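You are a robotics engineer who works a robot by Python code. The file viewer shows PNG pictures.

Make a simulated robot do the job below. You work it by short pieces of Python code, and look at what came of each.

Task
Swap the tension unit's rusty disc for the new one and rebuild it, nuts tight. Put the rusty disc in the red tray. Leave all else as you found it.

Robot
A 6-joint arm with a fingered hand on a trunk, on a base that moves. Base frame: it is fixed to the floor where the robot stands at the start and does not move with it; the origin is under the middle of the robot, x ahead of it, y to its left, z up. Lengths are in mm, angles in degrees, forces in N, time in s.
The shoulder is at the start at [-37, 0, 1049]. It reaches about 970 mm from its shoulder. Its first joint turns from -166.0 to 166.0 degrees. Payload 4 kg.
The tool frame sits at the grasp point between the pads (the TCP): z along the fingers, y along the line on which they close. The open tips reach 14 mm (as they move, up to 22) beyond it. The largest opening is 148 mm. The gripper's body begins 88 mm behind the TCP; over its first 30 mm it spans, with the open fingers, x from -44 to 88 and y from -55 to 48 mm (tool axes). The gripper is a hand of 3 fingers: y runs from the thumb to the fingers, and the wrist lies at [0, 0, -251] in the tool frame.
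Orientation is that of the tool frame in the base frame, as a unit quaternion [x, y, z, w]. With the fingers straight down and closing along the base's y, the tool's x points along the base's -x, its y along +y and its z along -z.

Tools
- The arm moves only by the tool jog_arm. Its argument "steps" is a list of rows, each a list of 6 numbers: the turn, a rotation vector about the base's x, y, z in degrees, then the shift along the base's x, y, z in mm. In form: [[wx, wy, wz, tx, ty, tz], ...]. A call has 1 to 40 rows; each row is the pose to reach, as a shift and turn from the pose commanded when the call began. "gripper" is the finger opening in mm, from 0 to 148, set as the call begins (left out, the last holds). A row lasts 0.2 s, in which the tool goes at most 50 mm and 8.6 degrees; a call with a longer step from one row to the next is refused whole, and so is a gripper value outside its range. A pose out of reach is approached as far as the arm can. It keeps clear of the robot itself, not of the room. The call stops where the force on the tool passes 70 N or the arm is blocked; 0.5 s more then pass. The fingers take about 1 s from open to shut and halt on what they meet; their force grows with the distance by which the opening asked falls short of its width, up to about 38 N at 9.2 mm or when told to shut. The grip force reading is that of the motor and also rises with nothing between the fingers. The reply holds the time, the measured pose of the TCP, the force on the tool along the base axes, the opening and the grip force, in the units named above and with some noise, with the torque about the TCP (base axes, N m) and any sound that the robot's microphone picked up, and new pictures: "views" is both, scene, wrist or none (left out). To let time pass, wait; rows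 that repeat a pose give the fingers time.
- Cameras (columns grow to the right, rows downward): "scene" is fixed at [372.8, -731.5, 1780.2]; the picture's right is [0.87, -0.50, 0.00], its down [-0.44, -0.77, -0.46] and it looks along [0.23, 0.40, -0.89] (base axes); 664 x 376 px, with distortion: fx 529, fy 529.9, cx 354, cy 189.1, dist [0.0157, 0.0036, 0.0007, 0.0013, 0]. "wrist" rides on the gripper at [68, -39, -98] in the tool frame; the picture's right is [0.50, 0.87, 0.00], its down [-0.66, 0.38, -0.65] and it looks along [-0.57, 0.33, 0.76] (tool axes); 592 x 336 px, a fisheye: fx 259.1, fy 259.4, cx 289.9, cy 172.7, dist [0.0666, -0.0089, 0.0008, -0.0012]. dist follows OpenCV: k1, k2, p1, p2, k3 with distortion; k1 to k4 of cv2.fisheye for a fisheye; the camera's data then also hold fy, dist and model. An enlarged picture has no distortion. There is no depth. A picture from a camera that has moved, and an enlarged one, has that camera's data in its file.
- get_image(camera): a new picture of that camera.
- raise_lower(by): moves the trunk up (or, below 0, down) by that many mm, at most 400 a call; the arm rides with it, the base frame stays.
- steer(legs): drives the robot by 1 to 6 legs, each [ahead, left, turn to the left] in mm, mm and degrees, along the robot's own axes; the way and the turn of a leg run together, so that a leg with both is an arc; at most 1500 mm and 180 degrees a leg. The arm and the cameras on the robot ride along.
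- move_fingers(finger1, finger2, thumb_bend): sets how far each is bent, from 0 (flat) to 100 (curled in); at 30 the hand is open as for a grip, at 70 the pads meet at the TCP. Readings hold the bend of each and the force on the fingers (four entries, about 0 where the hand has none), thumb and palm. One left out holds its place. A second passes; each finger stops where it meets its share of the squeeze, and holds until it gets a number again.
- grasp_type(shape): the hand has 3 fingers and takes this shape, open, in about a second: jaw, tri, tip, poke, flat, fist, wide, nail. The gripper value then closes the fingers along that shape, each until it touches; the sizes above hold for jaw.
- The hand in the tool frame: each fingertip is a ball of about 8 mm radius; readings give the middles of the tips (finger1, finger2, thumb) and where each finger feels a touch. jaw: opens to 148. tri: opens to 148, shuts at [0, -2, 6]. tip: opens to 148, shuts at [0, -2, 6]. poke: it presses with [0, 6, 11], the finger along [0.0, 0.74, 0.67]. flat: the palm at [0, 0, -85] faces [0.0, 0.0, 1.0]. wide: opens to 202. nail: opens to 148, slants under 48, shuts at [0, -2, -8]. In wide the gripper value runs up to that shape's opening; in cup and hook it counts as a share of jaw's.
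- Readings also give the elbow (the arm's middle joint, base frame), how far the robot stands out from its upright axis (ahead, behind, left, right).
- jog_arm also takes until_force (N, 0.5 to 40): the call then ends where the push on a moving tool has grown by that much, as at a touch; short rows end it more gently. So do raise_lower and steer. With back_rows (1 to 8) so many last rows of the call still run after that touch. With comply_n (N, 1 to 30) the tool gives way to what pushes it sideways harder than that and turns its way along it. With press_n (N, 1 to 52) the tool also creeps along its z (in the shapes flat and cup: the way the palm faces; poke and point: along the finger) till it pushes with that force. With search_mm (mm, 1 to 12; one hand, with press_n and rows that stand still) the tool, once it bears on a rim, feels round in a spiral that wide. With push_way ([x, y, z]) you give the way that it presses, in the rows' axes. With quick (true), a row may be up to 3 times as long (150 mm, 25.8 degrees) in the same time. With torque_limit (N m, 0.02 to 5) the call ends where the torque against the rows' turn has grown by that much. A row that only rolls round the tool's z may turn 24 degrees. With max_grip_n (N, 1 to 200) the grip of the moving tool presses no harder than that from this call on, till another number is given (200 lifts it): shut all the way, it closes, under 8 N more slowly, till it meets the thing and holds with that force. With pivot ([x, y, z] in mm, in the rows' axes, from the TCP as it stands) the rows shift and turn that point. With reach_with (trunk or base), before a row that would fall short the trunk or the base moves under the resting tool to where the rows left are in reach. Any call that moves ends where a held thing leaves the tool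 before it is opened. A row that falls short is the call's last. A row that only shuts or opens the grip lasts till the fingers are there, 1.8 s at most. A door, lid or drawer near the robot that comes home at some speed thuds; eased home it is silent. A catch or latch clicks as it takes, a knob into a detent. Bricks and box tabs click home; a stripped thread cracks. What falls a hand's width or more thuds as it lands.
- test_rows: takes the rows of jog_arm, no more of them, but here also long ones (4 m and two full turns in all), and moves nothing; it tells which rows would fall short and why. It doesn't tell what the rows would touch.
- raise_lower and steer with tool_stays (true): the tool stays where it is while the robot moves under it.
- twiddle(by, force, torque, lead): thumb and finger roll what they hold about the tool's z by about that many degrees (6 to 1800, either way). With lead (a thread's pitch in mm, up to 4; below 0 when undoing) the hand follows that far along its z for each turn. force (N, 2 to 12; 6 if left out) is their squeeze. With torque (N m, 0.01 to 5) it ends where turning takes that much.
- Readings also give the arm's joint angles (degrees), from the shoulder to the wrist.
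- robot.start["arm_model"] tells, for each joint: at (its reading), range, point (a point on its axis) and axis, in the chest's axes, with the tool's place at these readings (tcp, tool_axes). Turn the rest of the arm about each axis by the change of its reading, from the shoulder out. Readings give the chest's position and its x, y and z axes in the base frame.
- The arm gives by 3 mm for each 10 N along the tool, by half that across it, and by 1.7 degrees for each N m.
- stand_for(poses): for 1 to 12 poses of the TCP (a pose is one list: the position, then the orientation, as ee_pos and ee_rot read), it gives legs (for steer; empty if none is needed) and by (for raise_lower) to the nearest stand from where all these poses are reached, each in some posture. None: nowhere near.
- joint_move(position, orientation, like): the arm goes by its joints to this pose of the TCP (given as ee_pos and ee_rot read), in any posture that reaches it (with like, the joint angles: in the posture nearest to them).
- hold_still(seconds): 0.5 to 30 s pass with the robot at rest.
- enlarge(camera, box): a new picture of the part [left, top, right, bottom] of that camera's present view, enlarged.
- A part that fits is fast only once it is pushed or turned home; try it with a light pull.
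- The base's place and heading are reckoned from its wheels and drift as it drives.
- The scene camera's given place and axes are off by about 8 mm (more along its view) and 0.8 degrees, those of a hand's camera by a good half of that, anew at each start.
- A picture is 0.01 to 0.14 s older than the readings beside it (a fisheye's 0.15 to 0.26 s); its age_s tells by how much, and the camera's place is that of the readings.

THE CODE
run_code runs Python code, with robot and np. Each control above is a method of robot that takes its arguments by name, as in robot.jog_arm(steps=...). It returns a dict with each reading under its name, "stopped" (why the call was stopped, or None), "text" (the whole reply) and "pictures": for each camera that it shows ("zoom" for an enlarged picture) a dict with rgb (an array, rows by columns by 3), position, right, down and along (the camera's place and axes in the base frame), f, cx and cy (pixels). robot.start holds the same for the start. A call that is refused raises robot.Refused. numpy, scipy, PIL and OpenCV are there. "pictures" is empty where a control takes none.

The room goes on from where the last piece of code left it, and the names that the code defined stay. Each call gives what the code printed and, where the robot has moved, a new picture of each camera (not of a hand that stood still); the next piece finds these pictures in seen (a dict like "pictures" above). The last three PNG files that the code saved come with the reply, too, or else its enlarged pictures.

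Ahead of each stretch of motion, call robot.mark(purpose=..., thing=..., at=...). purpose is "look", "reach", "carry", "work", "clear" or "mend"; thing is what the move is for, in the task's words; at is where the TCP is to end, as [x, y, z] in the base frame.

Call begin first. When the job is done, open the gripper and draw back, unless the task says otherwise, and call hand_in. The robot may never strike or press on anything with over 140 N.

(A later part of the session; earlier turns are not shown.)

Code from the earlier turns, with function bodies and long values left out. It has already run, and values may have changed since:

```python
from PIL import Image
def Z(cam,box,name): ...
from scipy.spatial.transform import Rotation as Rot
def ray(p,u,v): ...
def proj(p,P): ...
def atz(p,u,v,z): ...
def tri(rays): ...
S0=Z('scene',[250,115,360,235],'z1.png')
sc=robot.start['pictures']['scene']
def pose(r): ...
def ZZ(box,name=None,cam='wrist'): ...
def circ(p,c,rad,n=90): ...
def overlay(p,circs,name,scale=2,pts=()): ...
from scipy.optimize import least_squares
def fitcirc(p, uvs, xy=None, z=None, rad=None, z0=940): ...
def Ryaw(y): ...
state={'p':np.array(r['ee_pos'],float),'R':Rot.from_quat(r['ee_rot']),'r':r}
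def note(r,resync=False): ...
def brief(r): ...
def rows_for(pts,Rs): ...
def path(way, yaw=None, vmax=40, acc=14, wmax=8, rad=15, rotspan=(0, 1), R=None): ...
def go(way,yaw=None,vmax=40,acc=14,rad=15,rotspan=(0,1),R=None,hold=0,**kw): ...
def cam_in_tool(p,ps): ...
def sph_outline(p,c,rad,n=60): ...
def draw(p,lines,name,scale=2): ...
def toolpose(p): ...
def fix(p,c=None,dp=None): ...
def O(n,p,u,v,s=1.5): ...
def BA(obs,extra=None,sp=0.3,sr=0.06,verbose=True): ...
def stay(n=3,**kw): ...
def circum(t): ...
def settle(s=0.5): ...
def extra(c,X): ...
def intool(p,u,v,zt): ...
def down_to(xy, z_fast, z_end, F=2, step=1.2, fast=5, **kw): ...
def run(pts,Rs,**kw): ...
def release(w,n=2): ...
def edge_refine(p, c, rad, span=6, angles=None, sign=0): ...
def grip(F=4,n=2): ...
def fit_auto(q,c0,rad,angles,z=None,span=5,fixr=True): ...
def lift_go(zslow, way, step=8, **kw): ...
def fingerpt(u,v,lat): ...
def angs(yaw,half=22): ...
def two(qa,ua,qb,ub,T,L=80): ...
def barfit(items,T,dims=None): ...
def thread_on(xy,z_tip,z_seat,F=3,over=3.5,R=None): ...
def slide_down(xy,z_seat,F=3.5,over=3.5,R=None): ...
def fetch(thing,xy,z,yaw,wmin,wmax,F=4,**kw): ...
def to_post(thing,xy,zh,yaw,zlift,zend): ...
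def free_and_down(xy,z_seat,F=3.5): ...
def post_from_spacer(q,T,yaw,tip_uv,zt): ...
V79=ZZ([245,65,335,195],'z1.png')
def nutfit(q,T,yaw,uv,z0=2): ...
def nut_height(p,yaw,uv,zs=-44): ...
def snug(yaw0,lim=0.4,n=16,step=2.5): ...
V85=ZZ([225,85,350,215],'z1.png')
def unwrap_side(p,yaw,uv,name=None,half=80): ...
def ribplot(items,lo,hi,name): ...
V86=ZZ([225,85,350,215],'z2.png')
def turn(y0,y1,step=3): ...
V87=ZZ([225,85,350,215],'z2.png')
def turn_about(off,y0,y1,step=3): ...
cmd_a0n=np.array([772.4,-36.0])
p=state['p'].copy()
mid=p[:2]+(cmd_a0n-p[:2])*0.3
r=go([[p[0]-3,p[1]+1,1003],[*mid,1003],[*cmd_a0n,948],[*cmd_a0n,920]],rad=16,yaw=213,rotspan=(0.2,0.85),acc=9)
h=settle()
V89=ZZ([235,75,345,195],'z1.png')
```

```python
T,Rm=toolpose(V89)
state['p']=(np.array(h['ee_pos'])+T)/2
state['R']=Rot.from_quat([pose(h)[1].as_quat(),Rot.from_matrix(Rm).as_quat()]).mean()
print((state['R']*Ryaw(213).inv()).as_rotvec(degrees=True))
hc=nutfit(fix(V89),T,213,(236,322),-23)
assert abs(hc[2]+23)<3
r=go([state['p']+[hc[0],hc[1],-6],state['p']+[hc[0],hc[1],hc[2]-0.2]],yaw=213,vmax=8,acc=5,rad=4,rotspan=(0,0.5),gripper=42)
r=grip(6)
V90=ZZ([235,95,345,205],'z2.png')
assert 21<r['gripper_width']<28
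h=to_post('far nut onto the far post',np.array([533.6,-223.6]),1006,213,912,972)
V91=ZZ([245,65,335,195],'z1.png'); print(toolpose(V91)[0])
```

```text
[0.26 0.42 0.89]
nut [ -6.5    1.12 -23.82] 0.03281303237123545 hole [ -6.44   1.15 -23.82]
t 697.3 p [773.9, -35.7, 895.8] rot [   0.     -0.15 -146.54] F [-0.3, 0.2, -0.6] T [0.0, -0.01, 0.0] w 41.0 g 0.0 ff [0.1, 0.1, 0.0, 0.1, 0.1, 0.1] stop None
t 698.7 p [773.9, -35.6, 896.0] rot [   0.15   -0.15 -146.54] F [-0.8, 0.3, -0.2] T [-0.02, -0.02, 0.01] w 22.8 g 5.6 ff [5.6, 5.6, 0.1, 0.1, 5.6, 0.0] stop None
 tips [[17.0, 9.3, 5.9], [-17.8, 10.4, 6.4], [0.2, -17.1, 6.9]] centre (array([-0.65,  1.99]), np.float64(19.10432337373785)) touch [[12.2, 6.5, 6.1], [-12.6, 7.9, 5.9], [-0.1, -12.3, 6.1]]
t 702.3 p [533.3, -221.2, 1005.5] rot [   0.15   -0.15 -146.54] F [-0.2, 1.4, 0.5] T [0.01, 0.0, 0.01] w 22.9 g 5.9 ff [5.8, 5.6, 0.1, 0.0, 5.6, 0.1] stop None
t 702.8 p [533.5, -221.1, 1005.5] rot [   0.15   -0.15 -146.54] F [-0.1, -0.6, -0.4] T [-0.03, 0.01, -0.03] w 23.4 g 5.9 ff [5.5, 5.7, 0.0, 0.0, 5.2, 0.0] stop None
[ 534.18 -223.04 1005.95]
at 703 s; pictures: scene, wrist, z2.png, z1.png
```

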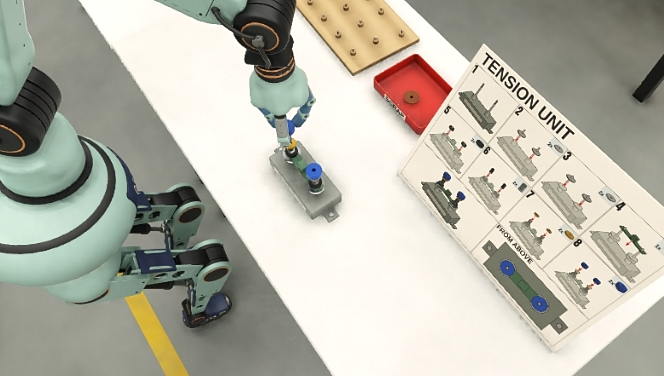

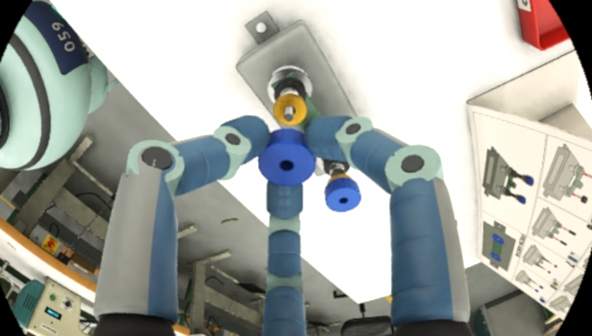

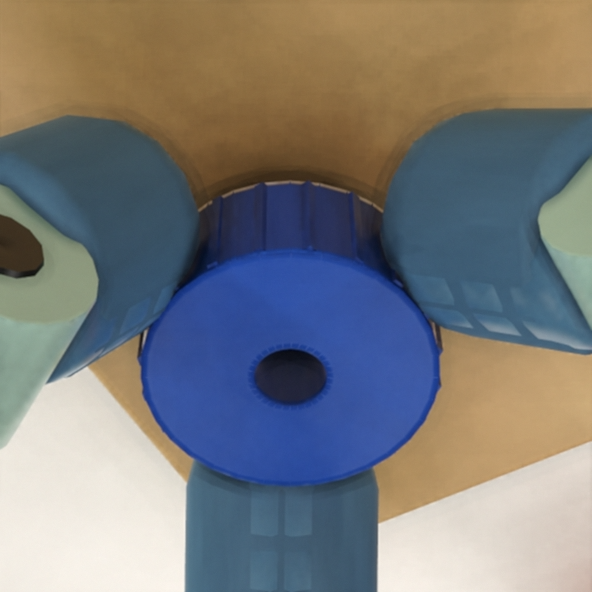

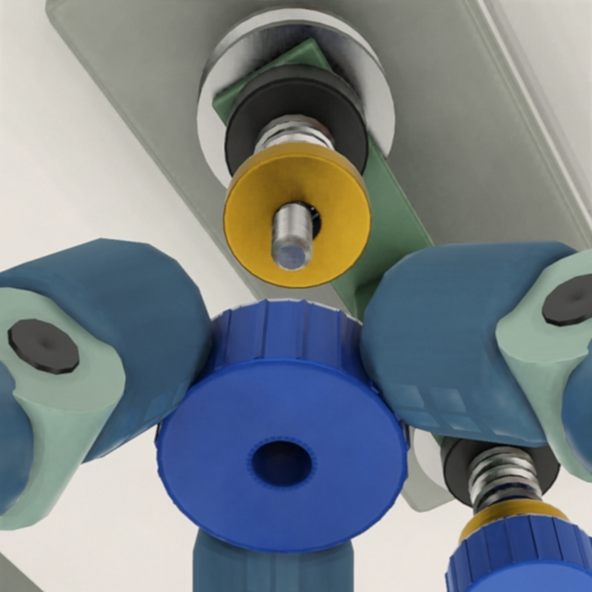

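```python
def circ3(c,n,rad,A):
    n=n/np.linalg.norm(n); u=np.cross([0,1,0],n);u/=np.linalg.norm(u);v=np.cross(n,u)
    return [c+rad*(np.cos(t)*u+np.sin(t)*v) for t in np.radians(A)]
def fit_tilt(q,T,top_pts,bot_pts,rad,hgt,c0):
    def res(x):
        n=np.array([x[3],x[4],1.]);n/=np.linalg.norm(n);out=[]
        for pts,cc in ((top_pts,x[:3]),(bot_pts,x[:3]-hgt*n)):
            for u,v in pts:
                o,d=ray(q,u,v);P=o+d*((cc-o)@n)/(d@n);out.append(np.linalg.norm(P-cc)-rad)
        return out
    s=least_squares(res,[*c0,0,0],loss='soft_l1',f_scale=0.05); n=np.array([s.x[3],s.x[4],1.]);n/=np.linalg.norm(n)
    return s.x[:3]-T,n,np.median(np.abs(s.fun))
def nut_tilt(p,yaw,top,bot):
    q=fix(p);T=toolpose(p)[0]
    c,n,e=fit_tilt(q,T,top,bot,14,11.7,T+[0,0,1.5]); print('top',c,'tilt deg',np.degrees(n[:2]),e,'bottom',c-16*n); return c,n
nut_tilt(V79,-27,[(286,348),(159,455),(413,455),(286,551),(200,374),(372,375),(196,523),(378,521),(240,354),(332,354),(166,490),(406,490)],[(286,293),(250,297),(322,297),(225,307),(348,307)])
c,n=nut_tilt(V91,213,[(283,360),(157,458),(408,458),(283,551),(198,384),(368,385),(194,524),(373,524),(238,366),(329,366),(164,490),(401,490)],[(286,300),(250,304),(322,304),(225,314),(348,315)])
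q=fix(V91); T=toolpose(V91)[0]
c0=atz(q,291,257,T[2]-43.2); c0[2]-=10
l,rr,e=fit_auto(q,c0+[0.4,-0.2,0],11,np.arange(243-98,243+98,3),span=7); print('washer',l-T,e,'tip',atz(q,291,257,l[2]+10)-T,'by z',atz(q,291,257,T[2]-43.2)-T)
```

```text
top [-0.27 -0.02  1.69] tilt deg [-2.49  0.4 ] 0.037375745695960916 bottom [  0.42  -0.13 -14.3 ]
top [-0.94 -1.12  0.66] tilt deg [ 0.02 -0.69] 0.051472025103278085 bottom [ -0.95  -0.93 -15.33]
washer [  0.52  -1.07 -55.23] 0.043278002300843 tip [ -0.22  -1.04 -45.23] by z [  0.29  -0.04 -43.2 ]
at 703 s; pictures: none, as the robot has not moved
```

```python
z0=state['p'][2]
cmd_nF=state['p'][:2]+[0.95,0.3]
r=thread_on(cmd_nF,z0-29,z0-35.5,F=3,over=4)
h=settle(); brief(h)
V92=ZZ([225,85,350,215],'z1.png'); print(toolpose(V92)[0])
```

```text
t 705.7 p [533.5, -221.6, 976.6] rot [   0.15   -0.15 -146.54] F [-0.3, 0.7, 1.1] T [-0.02, 0.03, -0.01] w 24.2 g 5.4 ff [5.2, 5.8, 0.0, 0.0, 5.9, 0.0] stop stopped in row 12: the force on the tool changed by as much as was asked; the commanded pose now lies on the row's line, as far along as the tool got
  tip at 977.0 seat at 970.5 now 976.6
t 706.2 p [534.0, -221.8, 976.9] rot [   0.15   -0.15 -146.54] F [-1.2, 1.0, 0.3] T [0.01, 0.03, -0.02] w 24.3 g 6.0 ff [4.6, 5.9, 0.0, 0.1, 6.5, 0.0] stop None
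[ 533.88 -223.6   976.78]
at 706 s; pictures: scene, wrist, z1.png
```

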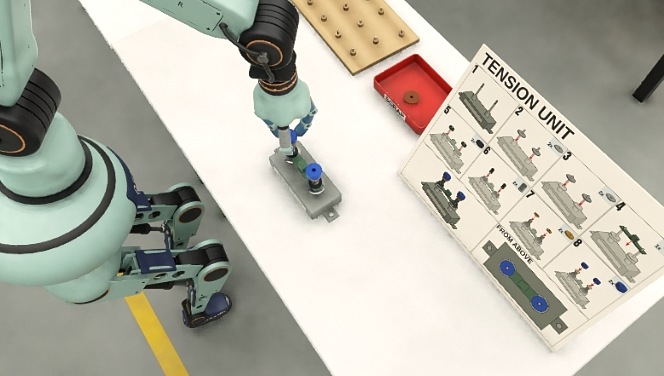

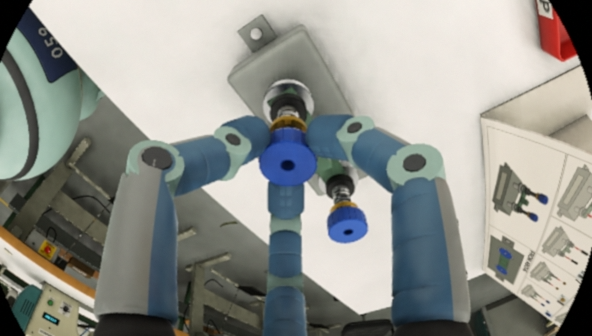

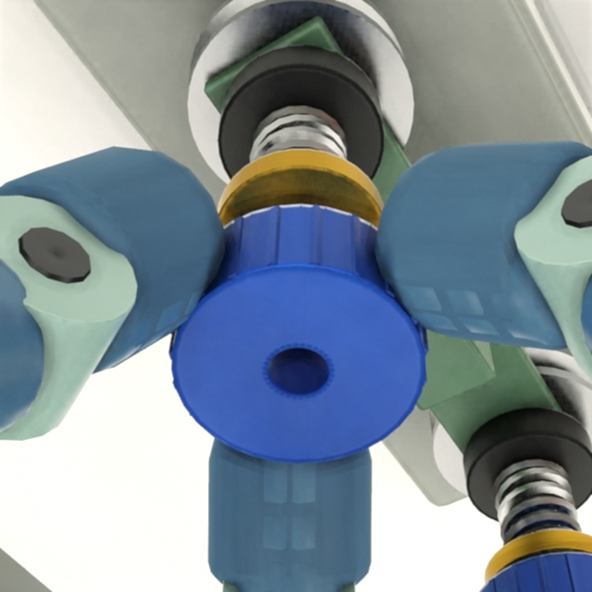

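```python
nut_height(V92,213,(298,370),-51)
c,n=nut_tilt(V92,213,[(298,265),(171,365),(426,365),(298,464),(212,290),(385,291),(208,436),(390,436),(253,271),(344,271),(178,400),(419,400)],[(299,205),(262,209),(336,209),(238,218),(360,219)])
q=fix(V92);T=toolpose(V92)[0]
l,rr,e=fit_auto(q,T+[0,0,-61],17,np.r_[np.arange(243-125,243-75,2),np.arange(243+70,243+125,2)],span=10); print('disc',l-T,e)
overlay(q,[(l,17),(c+T,14)],'z1.png',scale=2)
```

```text
nut [-0.41 -1.02  1.01] 0.030617953205697823 hole [-0.38 -0.82  1.01]
spacer [ -0.56  -0.68 -50.58] 0.0290319877262899 nut above spacer 51.59288091425424
top [-0.03 -0.24  2.19] tilt deg [0.53 0.2 ] 0.037638446841469886 bottom [ -0.18  -0.3  -13.81]
disc [ -0.56  -0.35 -59.93] 0.007678559694682008
at 706 s; pictures: z1.png
```

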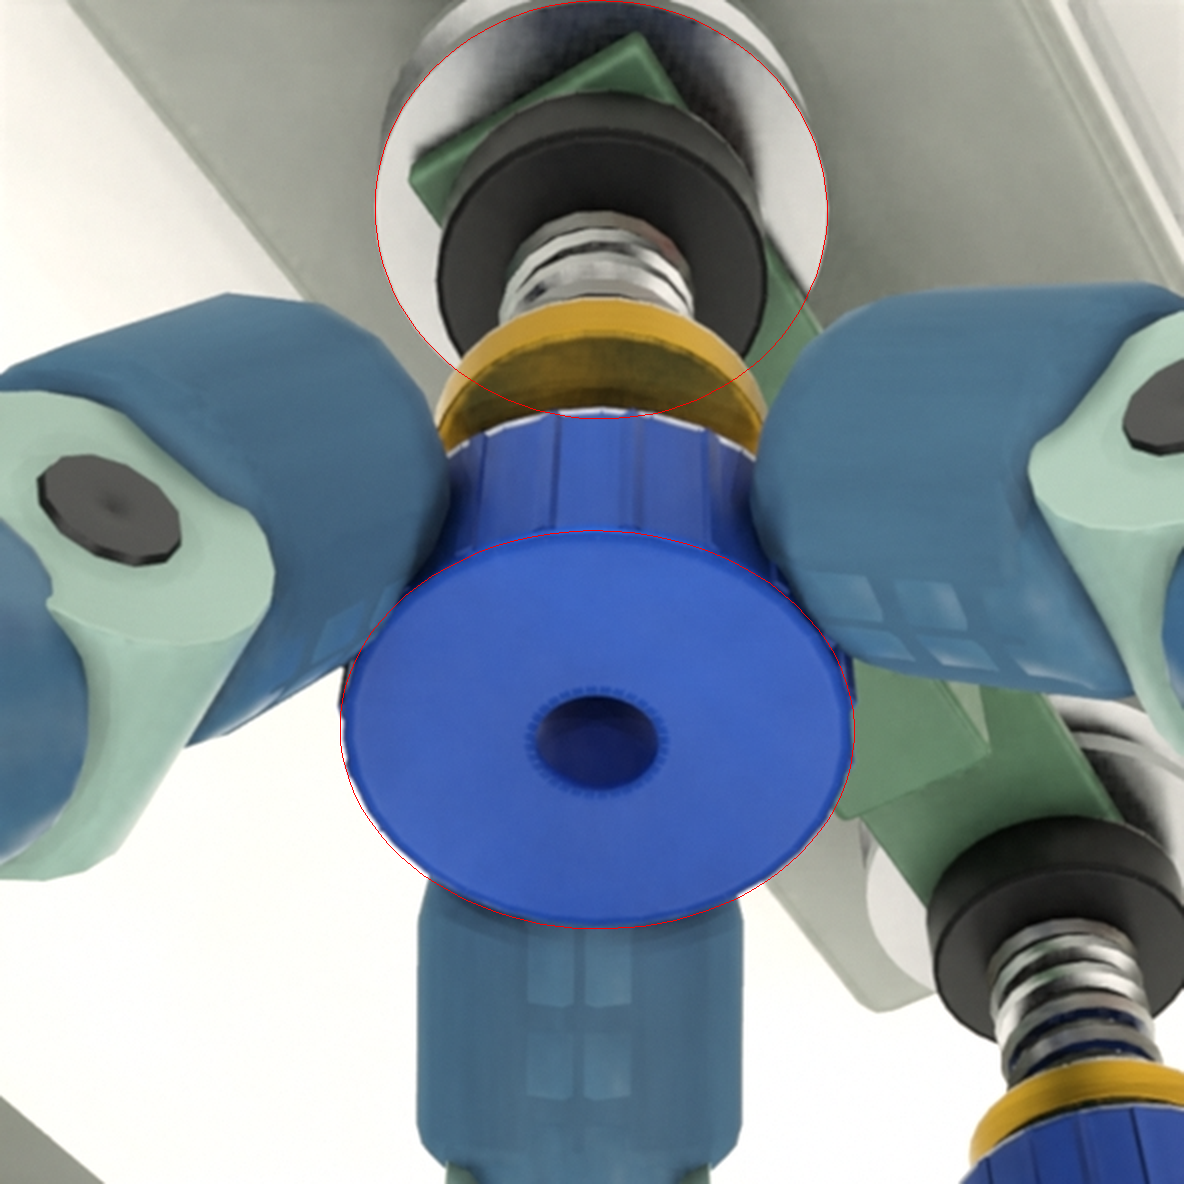

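```python
cmd_nF=cmd_nF+[-0.3,0.3]
z=state['p'][2]
zs=[z+0.5]+list(np.arange(z-0.5,z-11,-1.0))
r=run([[*cmd_nF,zz] for zz in zs],[state['R']]*len(zs),until_force=4)
h=settle(); brief(h)
V93=ZZ([225,85,350,215],'z1.png'); print(toolpose(V93)[0])
```

```text
t 708.8 p [533.4, -222.1, 969.5] rot [   0.15   -0.15 -146.54] F [-0.8, 0.3, 2.5] T [-0.02, 0.0, -0.01] w 24.4 g 5.9 ff [5.0, 5.9, 0.0, 0.0, 6.3, 0.1] stop stopped in row 10: the force on the tool changed by as much as was asked; the commanded pose now lies on the row's line, as far along as the tool got
t 709.3 p [533.3, -222.0, 969.7] rot [   0.15   -0.15 -146.54] F [-1.9, -0.7, 2.2] T [0.02, -0.01, -0.01] w 23.8 g 5.9 ff [4.4, 5.2, 0.0, 0.1, 5.9, 0.1] stop None
[ 534.66 -222.18  970.7 ]
at 709 s; pictures: scene, wrist, z1.png
```

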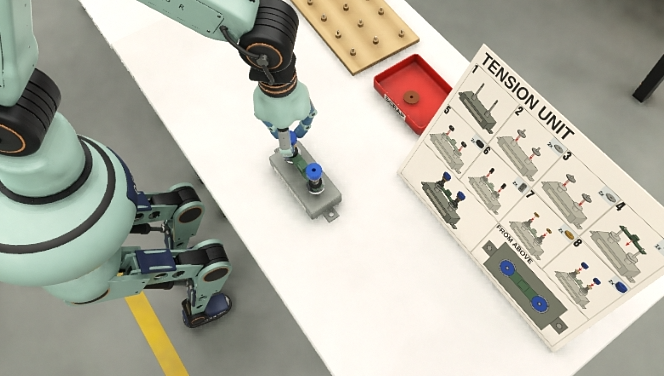

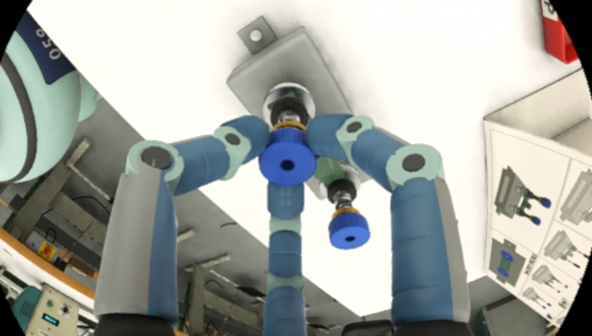

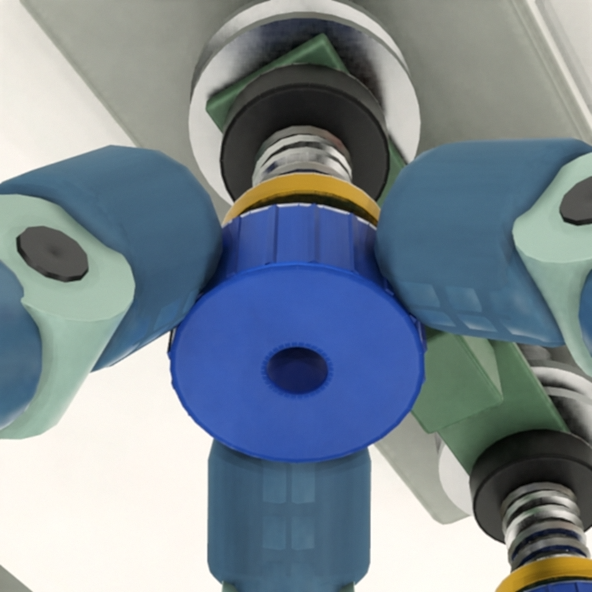

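```python
nut_height(V93,213,(297,369),-44.5)
robot.mark(purpose='work',thing='screw the far nut tight',at=[*cmd_nF,966])
r=robot.twiddle(by=1800,force=8,lead=1.0,torque=0.25); note(r,True); print(r['text'])
h=settle(); brief(h)
V94=ZZ([225,85,350,215],'z1.png'); print(toolpose(V94)[0])
```

```text
nut [-0.53 -0.8   1.1 ] 0.02791283062756822 hole [-0.38 -0.57  1.1 ]
spacer [ -0.05  -1.16 -45.13] 0.032926507253096204 nut above spacer 46.2340949500898
time: 769.3
ee_pos: [533.5, -222.7, 966.2]
ee_rot: [-0.661, 0.75, -0.006, -0.003]
ft_force: [-0.5, -0.2, -0.1]
mean force: [-0.15, -0.1, 0.09]
torque: [0.01, -0.02, -0.03]
gripper_width: 33.6
grasp_force: 0.1
shape: tip
bend: [61.0, 62.0, 61.0]
finger forces: [0.0, 0.0, 0.0, 0.1, 0.1, 0.0]
fingertips: [[20.9, 11.9, 5.9], [-20.4, 11.9, 4.6], [0.2, -23.9, 5.9]]
joint angles: [32.2, 8.0, 0.0, 110.3, 6.3, 52.6, 151.6]
elbow: [288.3, -48.2, 1392.9]
trunk travel left (down, up): [-200.0, 117.0]
robot x, y, heading: [186.0, 3.2, -0.1]
stands out: [416.0, 309.0, 347.0, 320.0]
chest position: [118.4, -0.4, 1054.8]
chest axes: [[0.9839, -0.0024, -0.1789], [0.0024, 1.0, 0.0], [0.1789, -0.0004, 0.9839]]
stops so far: 1
fingers rolled: 1030.0
strokes: 7
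t 769.9 p [533.5, -222.7, 966.2] rot [-0.75  0.38 82.78] F [-0.5, -0.2, 0.2] T [0.01, 0.01, 0.01] w 33.6 g 0.0 ff [0.1, 0.0, 0.1, 0.0, 0.0, 0.0] stop None
[ 534.84 -223.89  967.2 ]
at 770 s; pictures: scene, wrist, z1.png
```

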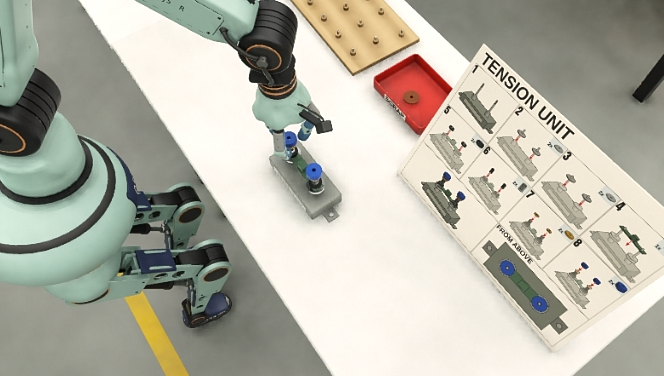

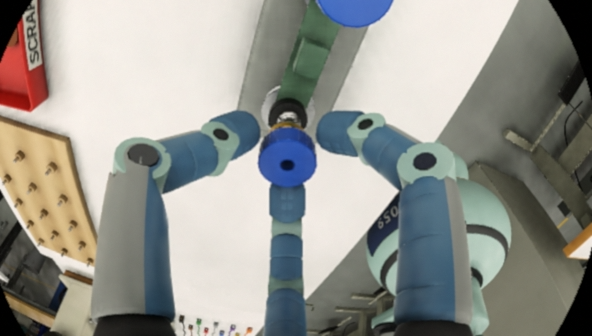

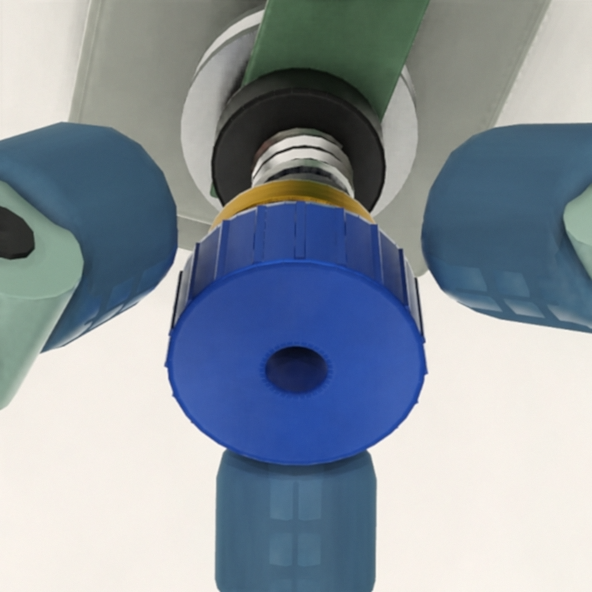

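```python
nut_height(V94,82.8,(296,370),-41)
r=robot.twiddle(by=900,force=8,lead=0.6,torque=0.25); note(r,True); print(r['text'])
h=settle(); brief(h)
V95=ZZ([225,85,350,215],'z1.png'); print(toolpose(V95)[0])
```

```text
nut [ 0.26 -0.1   2.51] 0.03081312933342506 hole [ 0.27 -0.2   2.51]
spacer [  0.82  -0.56 -40.62] 0.028062339861744334 nut above spacer 43.13342974700879
time: 843.0
ee_pos: [531.0, -222.2, 961.3]
ee_rot: [0.989, -0.144, 0.007, 0.007]
ft_force: [0.1, -0.2, 0.4]
mean force: [-0.31, 0.19, 0.04]
torque: [0.02, -0.01, -0.02]
gripper_width: 35.0
grasp_force: 0.3
shape: tip
bend: [61.0, 61.0, 60.0]
finger forces: [0.1, 0.0, 0.0, 0.0, 0.1, 0.0]
fingertips: [[21.8, 12.4, 6.3], [-20.6, 12.0, 6.8], [-0.3, -25.0, 6.3]]
joint angles: [32.2, 7.8, 0.0, 111.6, 6.7, 50.9, 70.5]
elbow: [287.9, -47.0, 1394.6]
trunk travel left (down, up): [-200.0, 117.0]
robot x, y, heading: [186.0, 3.2, -0.1]
stands out: [450.0, 309.0, 347.0, 275.0]
chest position: [118.4, -0.4, 1054.8]
chest axes: [[0.9839, -0.0024, -0.1789], [0.0024, 1.0, 0.0], [0.1789, -0.0004, 0.9839]]
stops so far: 1
fingers rolled: 635.0
strokes: 8
stopped: the twist at the wrist rose to the torque asked for
t 843.5 p [531.0, -222.2, 961.3] rot [ -1.16   1.16 163.42] F [-1.2, 0.2, -0.3] T [0.01, 0.0, -0.01] w 35.0 g 0.1 ff [0.1, 0.0, 0.1, 0.0, 0.1, 0.0] stop None
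[ 531.98 -223.14  961.86]
at 844 s; pictures: scene, wrist, z1.png
```

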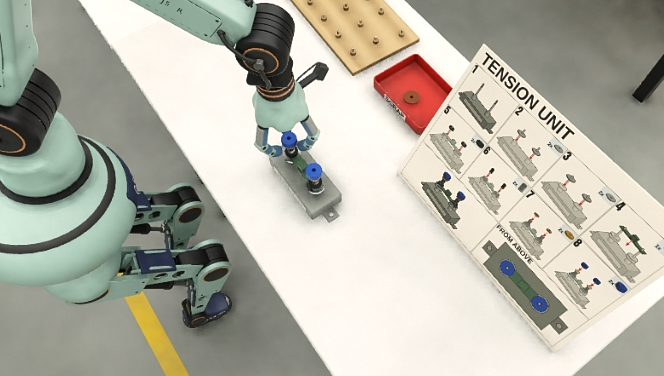

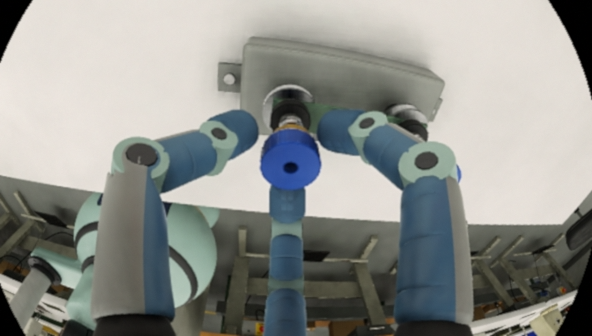

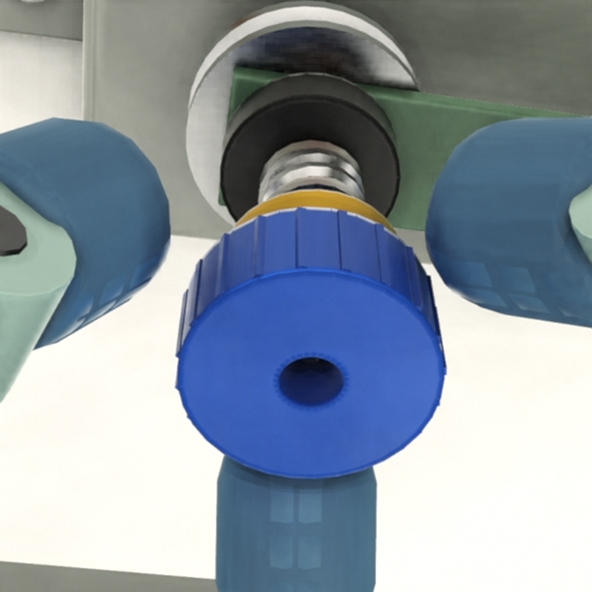

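```python
nut_height(V95,163.4,(311,381),-36)
T,Rm=toolpose(V95)
hc=nutfit(fix(V95),T,163.4,(311,381),6)
state['p']=(np.array(h['ee_pos'])+T)/2
state['R']=Rot.from_quat([pose(h)[1].as_quat(),Rot.from_matrix(Rm).as_quat()]).mean()
robot.mark(purpose='work',thing='check that the far nut is tight',at=[533.5,-223,967])
r=go([state['p']+[hc[0],hc[1],hc[2]-1.0]],yaw=163.4,vmax=6,acc=5)
h=settle(); brief(h)
V96=ZZ([225,85,350,215],'z1.png'); print(toolpose(V96)[0])
```

```text
nut [ 1.97 -0.85  6.35] 0.028084317824685456 hole [ 2.16 -0.86  6.35]
spacer [  2.62  -1.2  -35.37] 0.03273118535977382 nut above spacer 41.71936199610059
nut [ 2.   -0.84  6.38] 0.029826988487850592 hole [ 2.19 -0.85  6.38]
t 844.5 p [534.2, -222.4, 964.9] rot [  0.17  -0.   163.45] F [-0.4, 1.0, -0.5] T [0.01, -0.02, 0.0] w 35.0 g 0.1 ff [0.0, 0.0, 0.0, 0.0, 0.1, 0.1] stop None
t 845.0 p [534.1, -222.4, 965.0] rot [  0.17  -0.   163.45] F [0.8, -0.3, 0.6] T [0.02, 0.0, 0.03] w 35.0 g 0.1 ff [0.0, 0.1, 0.1, 0.0, 0.0, 0.0] stop None
[ 533.25 -223.06  967.75]
at 845 s; pictures: scene, wrist, z1.png
```

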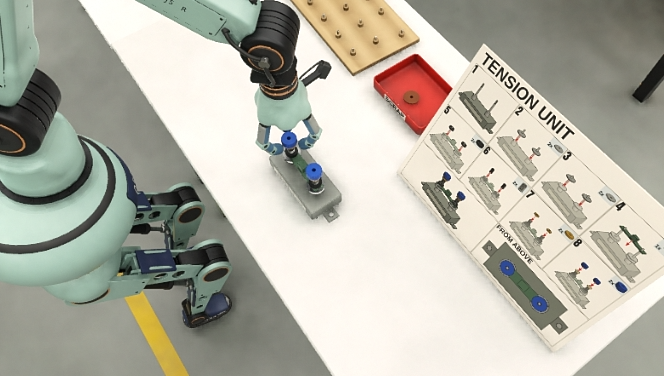

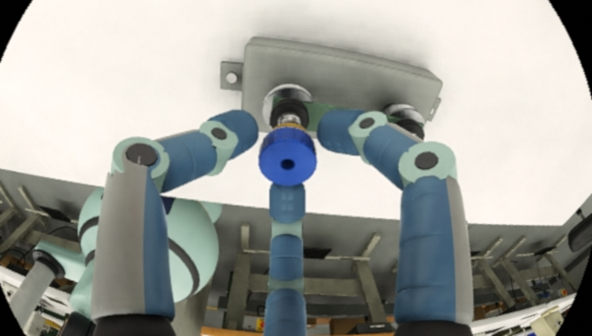

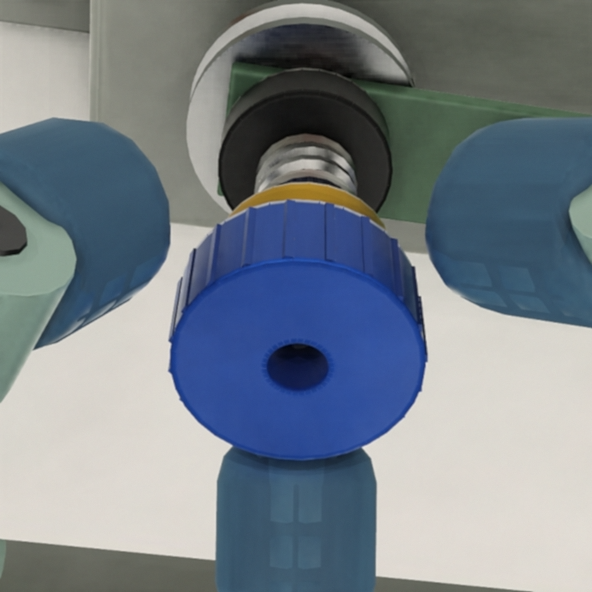

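```python
r=grip(10,n=3)
r=turn(163.4,137,step=3)
h=settle(); brief(h)
V97=ZZ([225,85,350,215],'z2.png')
```

```text
t 846.4 p [534.1, -222.4, 964.5] rot [  0.17  -0.   163.56] F [-0.5, -0.5, 0.8] T [-0.03, 0.0, -0.01] w 26.2 g 7.3 ff [5.4, 5.9, 0.0, 0.0, 5.2, 0.0] stop None
 tips [[17.4, 9.4, 4.9], [-17.0, 9.4, 4.8], [-0.4, -18.4, 4.6]] centre (array([0.2 , 0.81]), np.float64(19.223754186272597)) touch [[12.0, 7.5, 4.8], [-12.7, 6.9, 4.2], [0.0, -14.2, 4.6]]
t 848.9 p [533.9, -222.8, 964.4] rot [  0.15  -0.15 137.8 ] F [0.1, 0.6, 0.0] T [0.01, -0.01, 0.24] w 25.7 g 9.8 ff [8.7, 8.8, 0.0, 0.0, 8.8, 0.1] stop None
  tips [[16.9, 7.3, 5.0], [-15.0, 12.3, 4.9], [-0.4, -18.4, 4.6]] [-0.02, -0.37, -0.32]
t 849.4 p [533.9, -222.8, 964.4] rot [  0.3   -0.15 137.8 ] F [0.4, -1.4, -0.4] T [0.02, -0.02, 0.27] w 26.1 g 10.1 ff [9.2, 9.5, 0.1, 0.0, 8.9, 0.0] stop None
at 849 s; pictures: scene, wrist, z2.png
```

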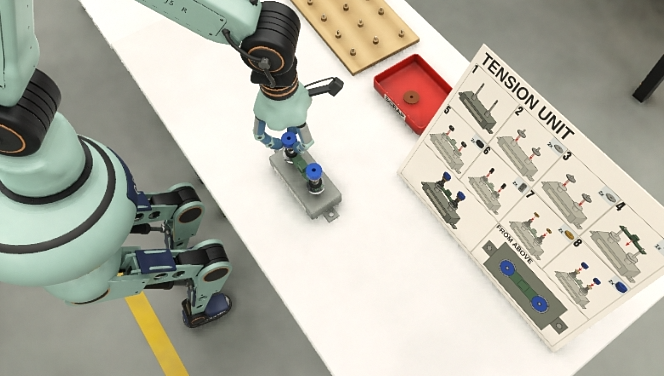

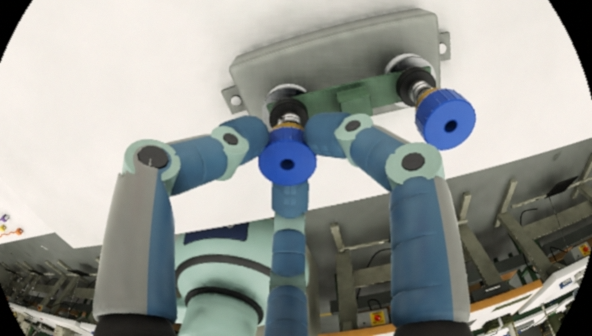

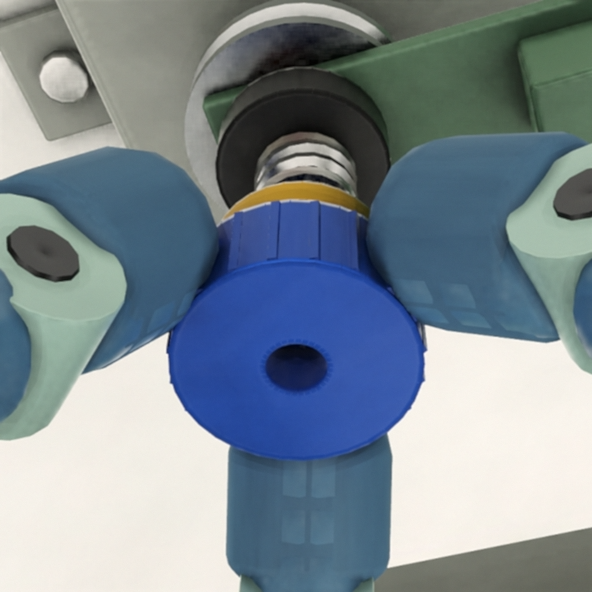

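```python
ribplot([(V96,163.4,(297,366),'V96'),(V97,137.8,(296,367),'V97')],-95,100,'z3.png')
robot.mark(purpose='clear',thing='rebuilt tension unit',at=[470,-200,1070])
release(50)
p=state['p'].copy()
r=go([[p[0],p[1],1020],[470,-205,1070]],rad=25,acc=10,gripper=70)
h=settle(); brief(h)
F1=ZZ([255,120,355,230],'z1.png','scene')
F2=ZZ([280,0,480,140],'z2.png','scene')
```

```text
nut [-0.51 -0.07  1.06] 0.025243673174832004 hole [-0.3   0.01  1.06]
nut [-0.19  0.23  1.49] 0.033685701798717105 hole [-0.04  0.2   1.49]
t 850.8 p [533.8, -222.5, 964.9] rot [  0.29  -0.15 137.18] F [-0.2, 0.0, 0.5] T [0.0, -0.01, -0.01] w 52.3 g 0.1 ff [0.0, 0.0, 0.0, 0.0, 0.0, 0.0] stop None
t 852.7 p [469.1, -204.6, 1070.0] rot [ -0.29  -0.15 137.29] F [0.2, 0.4, -0.8] T [-0.02, -0.01, 0.03] w 70.8 g 0.0 ff [0.0, 0.1, 0.0, 0.0, 0.0, 0.0] stop None
t 853.2 p [469.3, -204.7, 1069.8] rot [ -0.15  -0.15 137.29] F [-0.6, 0.2, -0.5] T [-0.01, 0.01, 0.02] w 70.8 g 0.0 ff [0.1, 0.0, 0.1, 0.0, 0.0, 0.0] stop None
at 853 s; pictures: scene, wrist, z3.png, z1.png, z2.png
```

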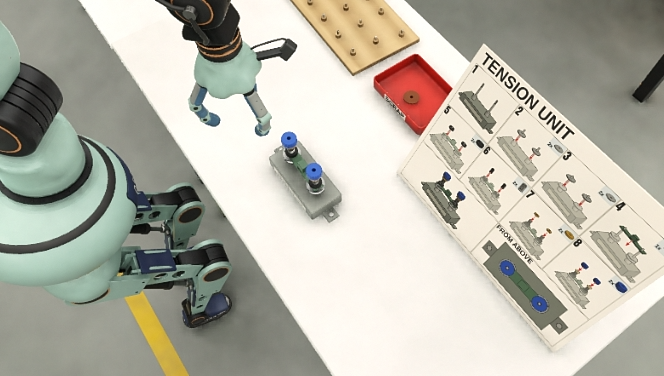

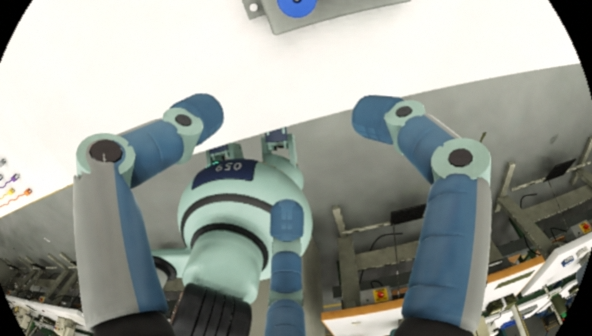

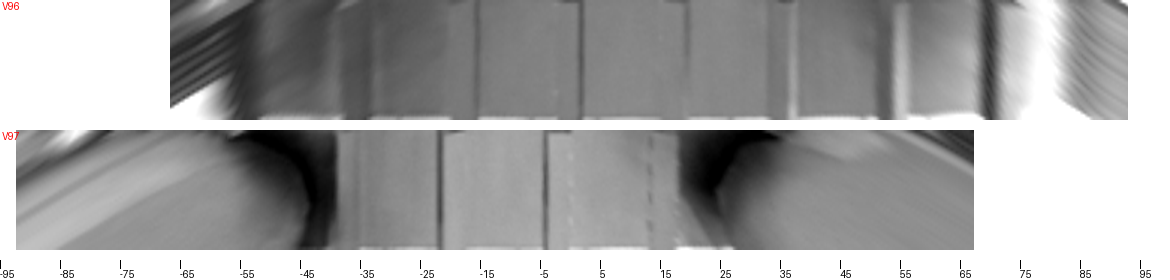

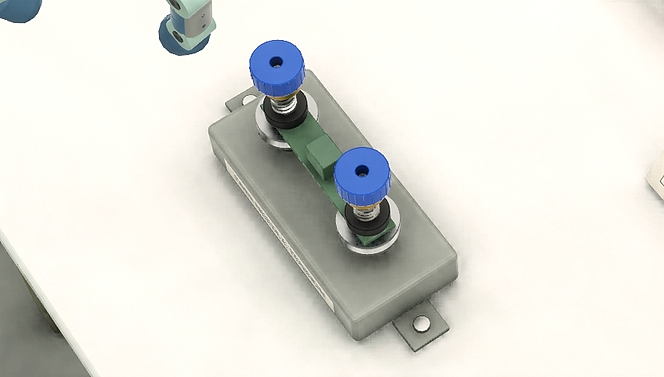

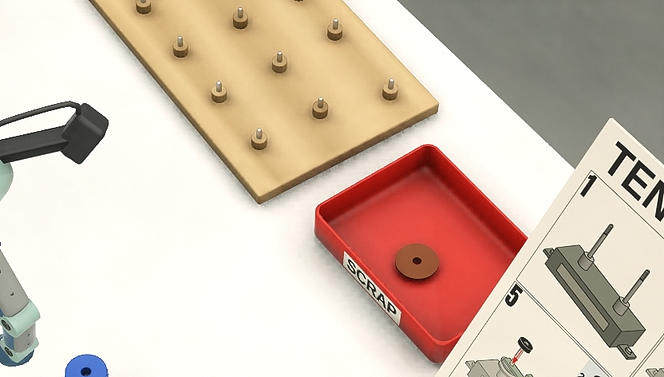

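```python
F3=ZZ([250,115,360,235],None,'scene')
def blue_c(im,box):
    a=im[box[1]:box[3],box[0]:box[2]].astype(int); m=(a[...,2]>a[...,0]+60)&(a[...,2]>a[...,1]+35)
    v,u=np.nonzero(m); return np.array([u.mean()+box[0],v.mean()+box[1],m.sum()])
for b in [(245,45,320,110),(325,140,395,212)]: print(blue_c(S0['rgb'],b),blue_c(F3['rgb'],b))
Image.fromarray(np.hstack([S0['rgb'][:,190:470],F3['rgb'][:,190:470]])).resize((1120,754),Image.LANCZOS).save('z1.png')
now=robot.get_image(camera='scene')['pictures']['scene']['rgb']
dif=np.abs(now.astype(int)-sc['rgb'].astype(int)).max(2)
Image.fromarray(np.clip(dif*3,0,255).astype('uint8')).save('z2.png')
```

```text
[ 281.43   77.1  1999.  ] [ 281.24   77.42 2025.  ]
[ 359.44  176.61 2165.  ] [ 359.36  176.72 2167.  ]
at 853 s; pictures: z1.png, z2.png
```

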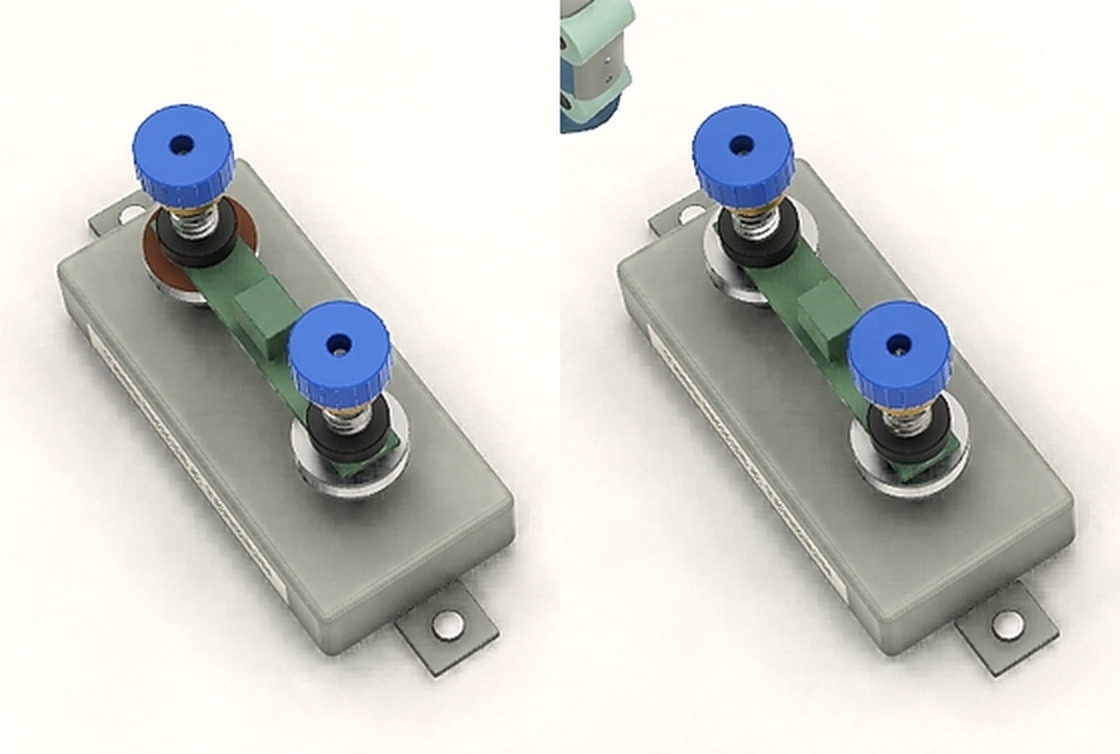

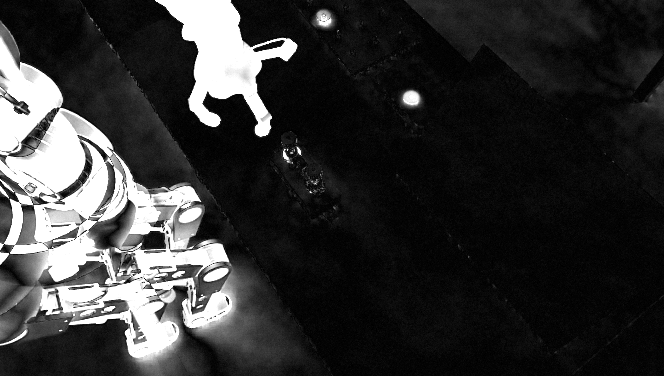

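Request:
hand_in()

```text
Handed in.
```

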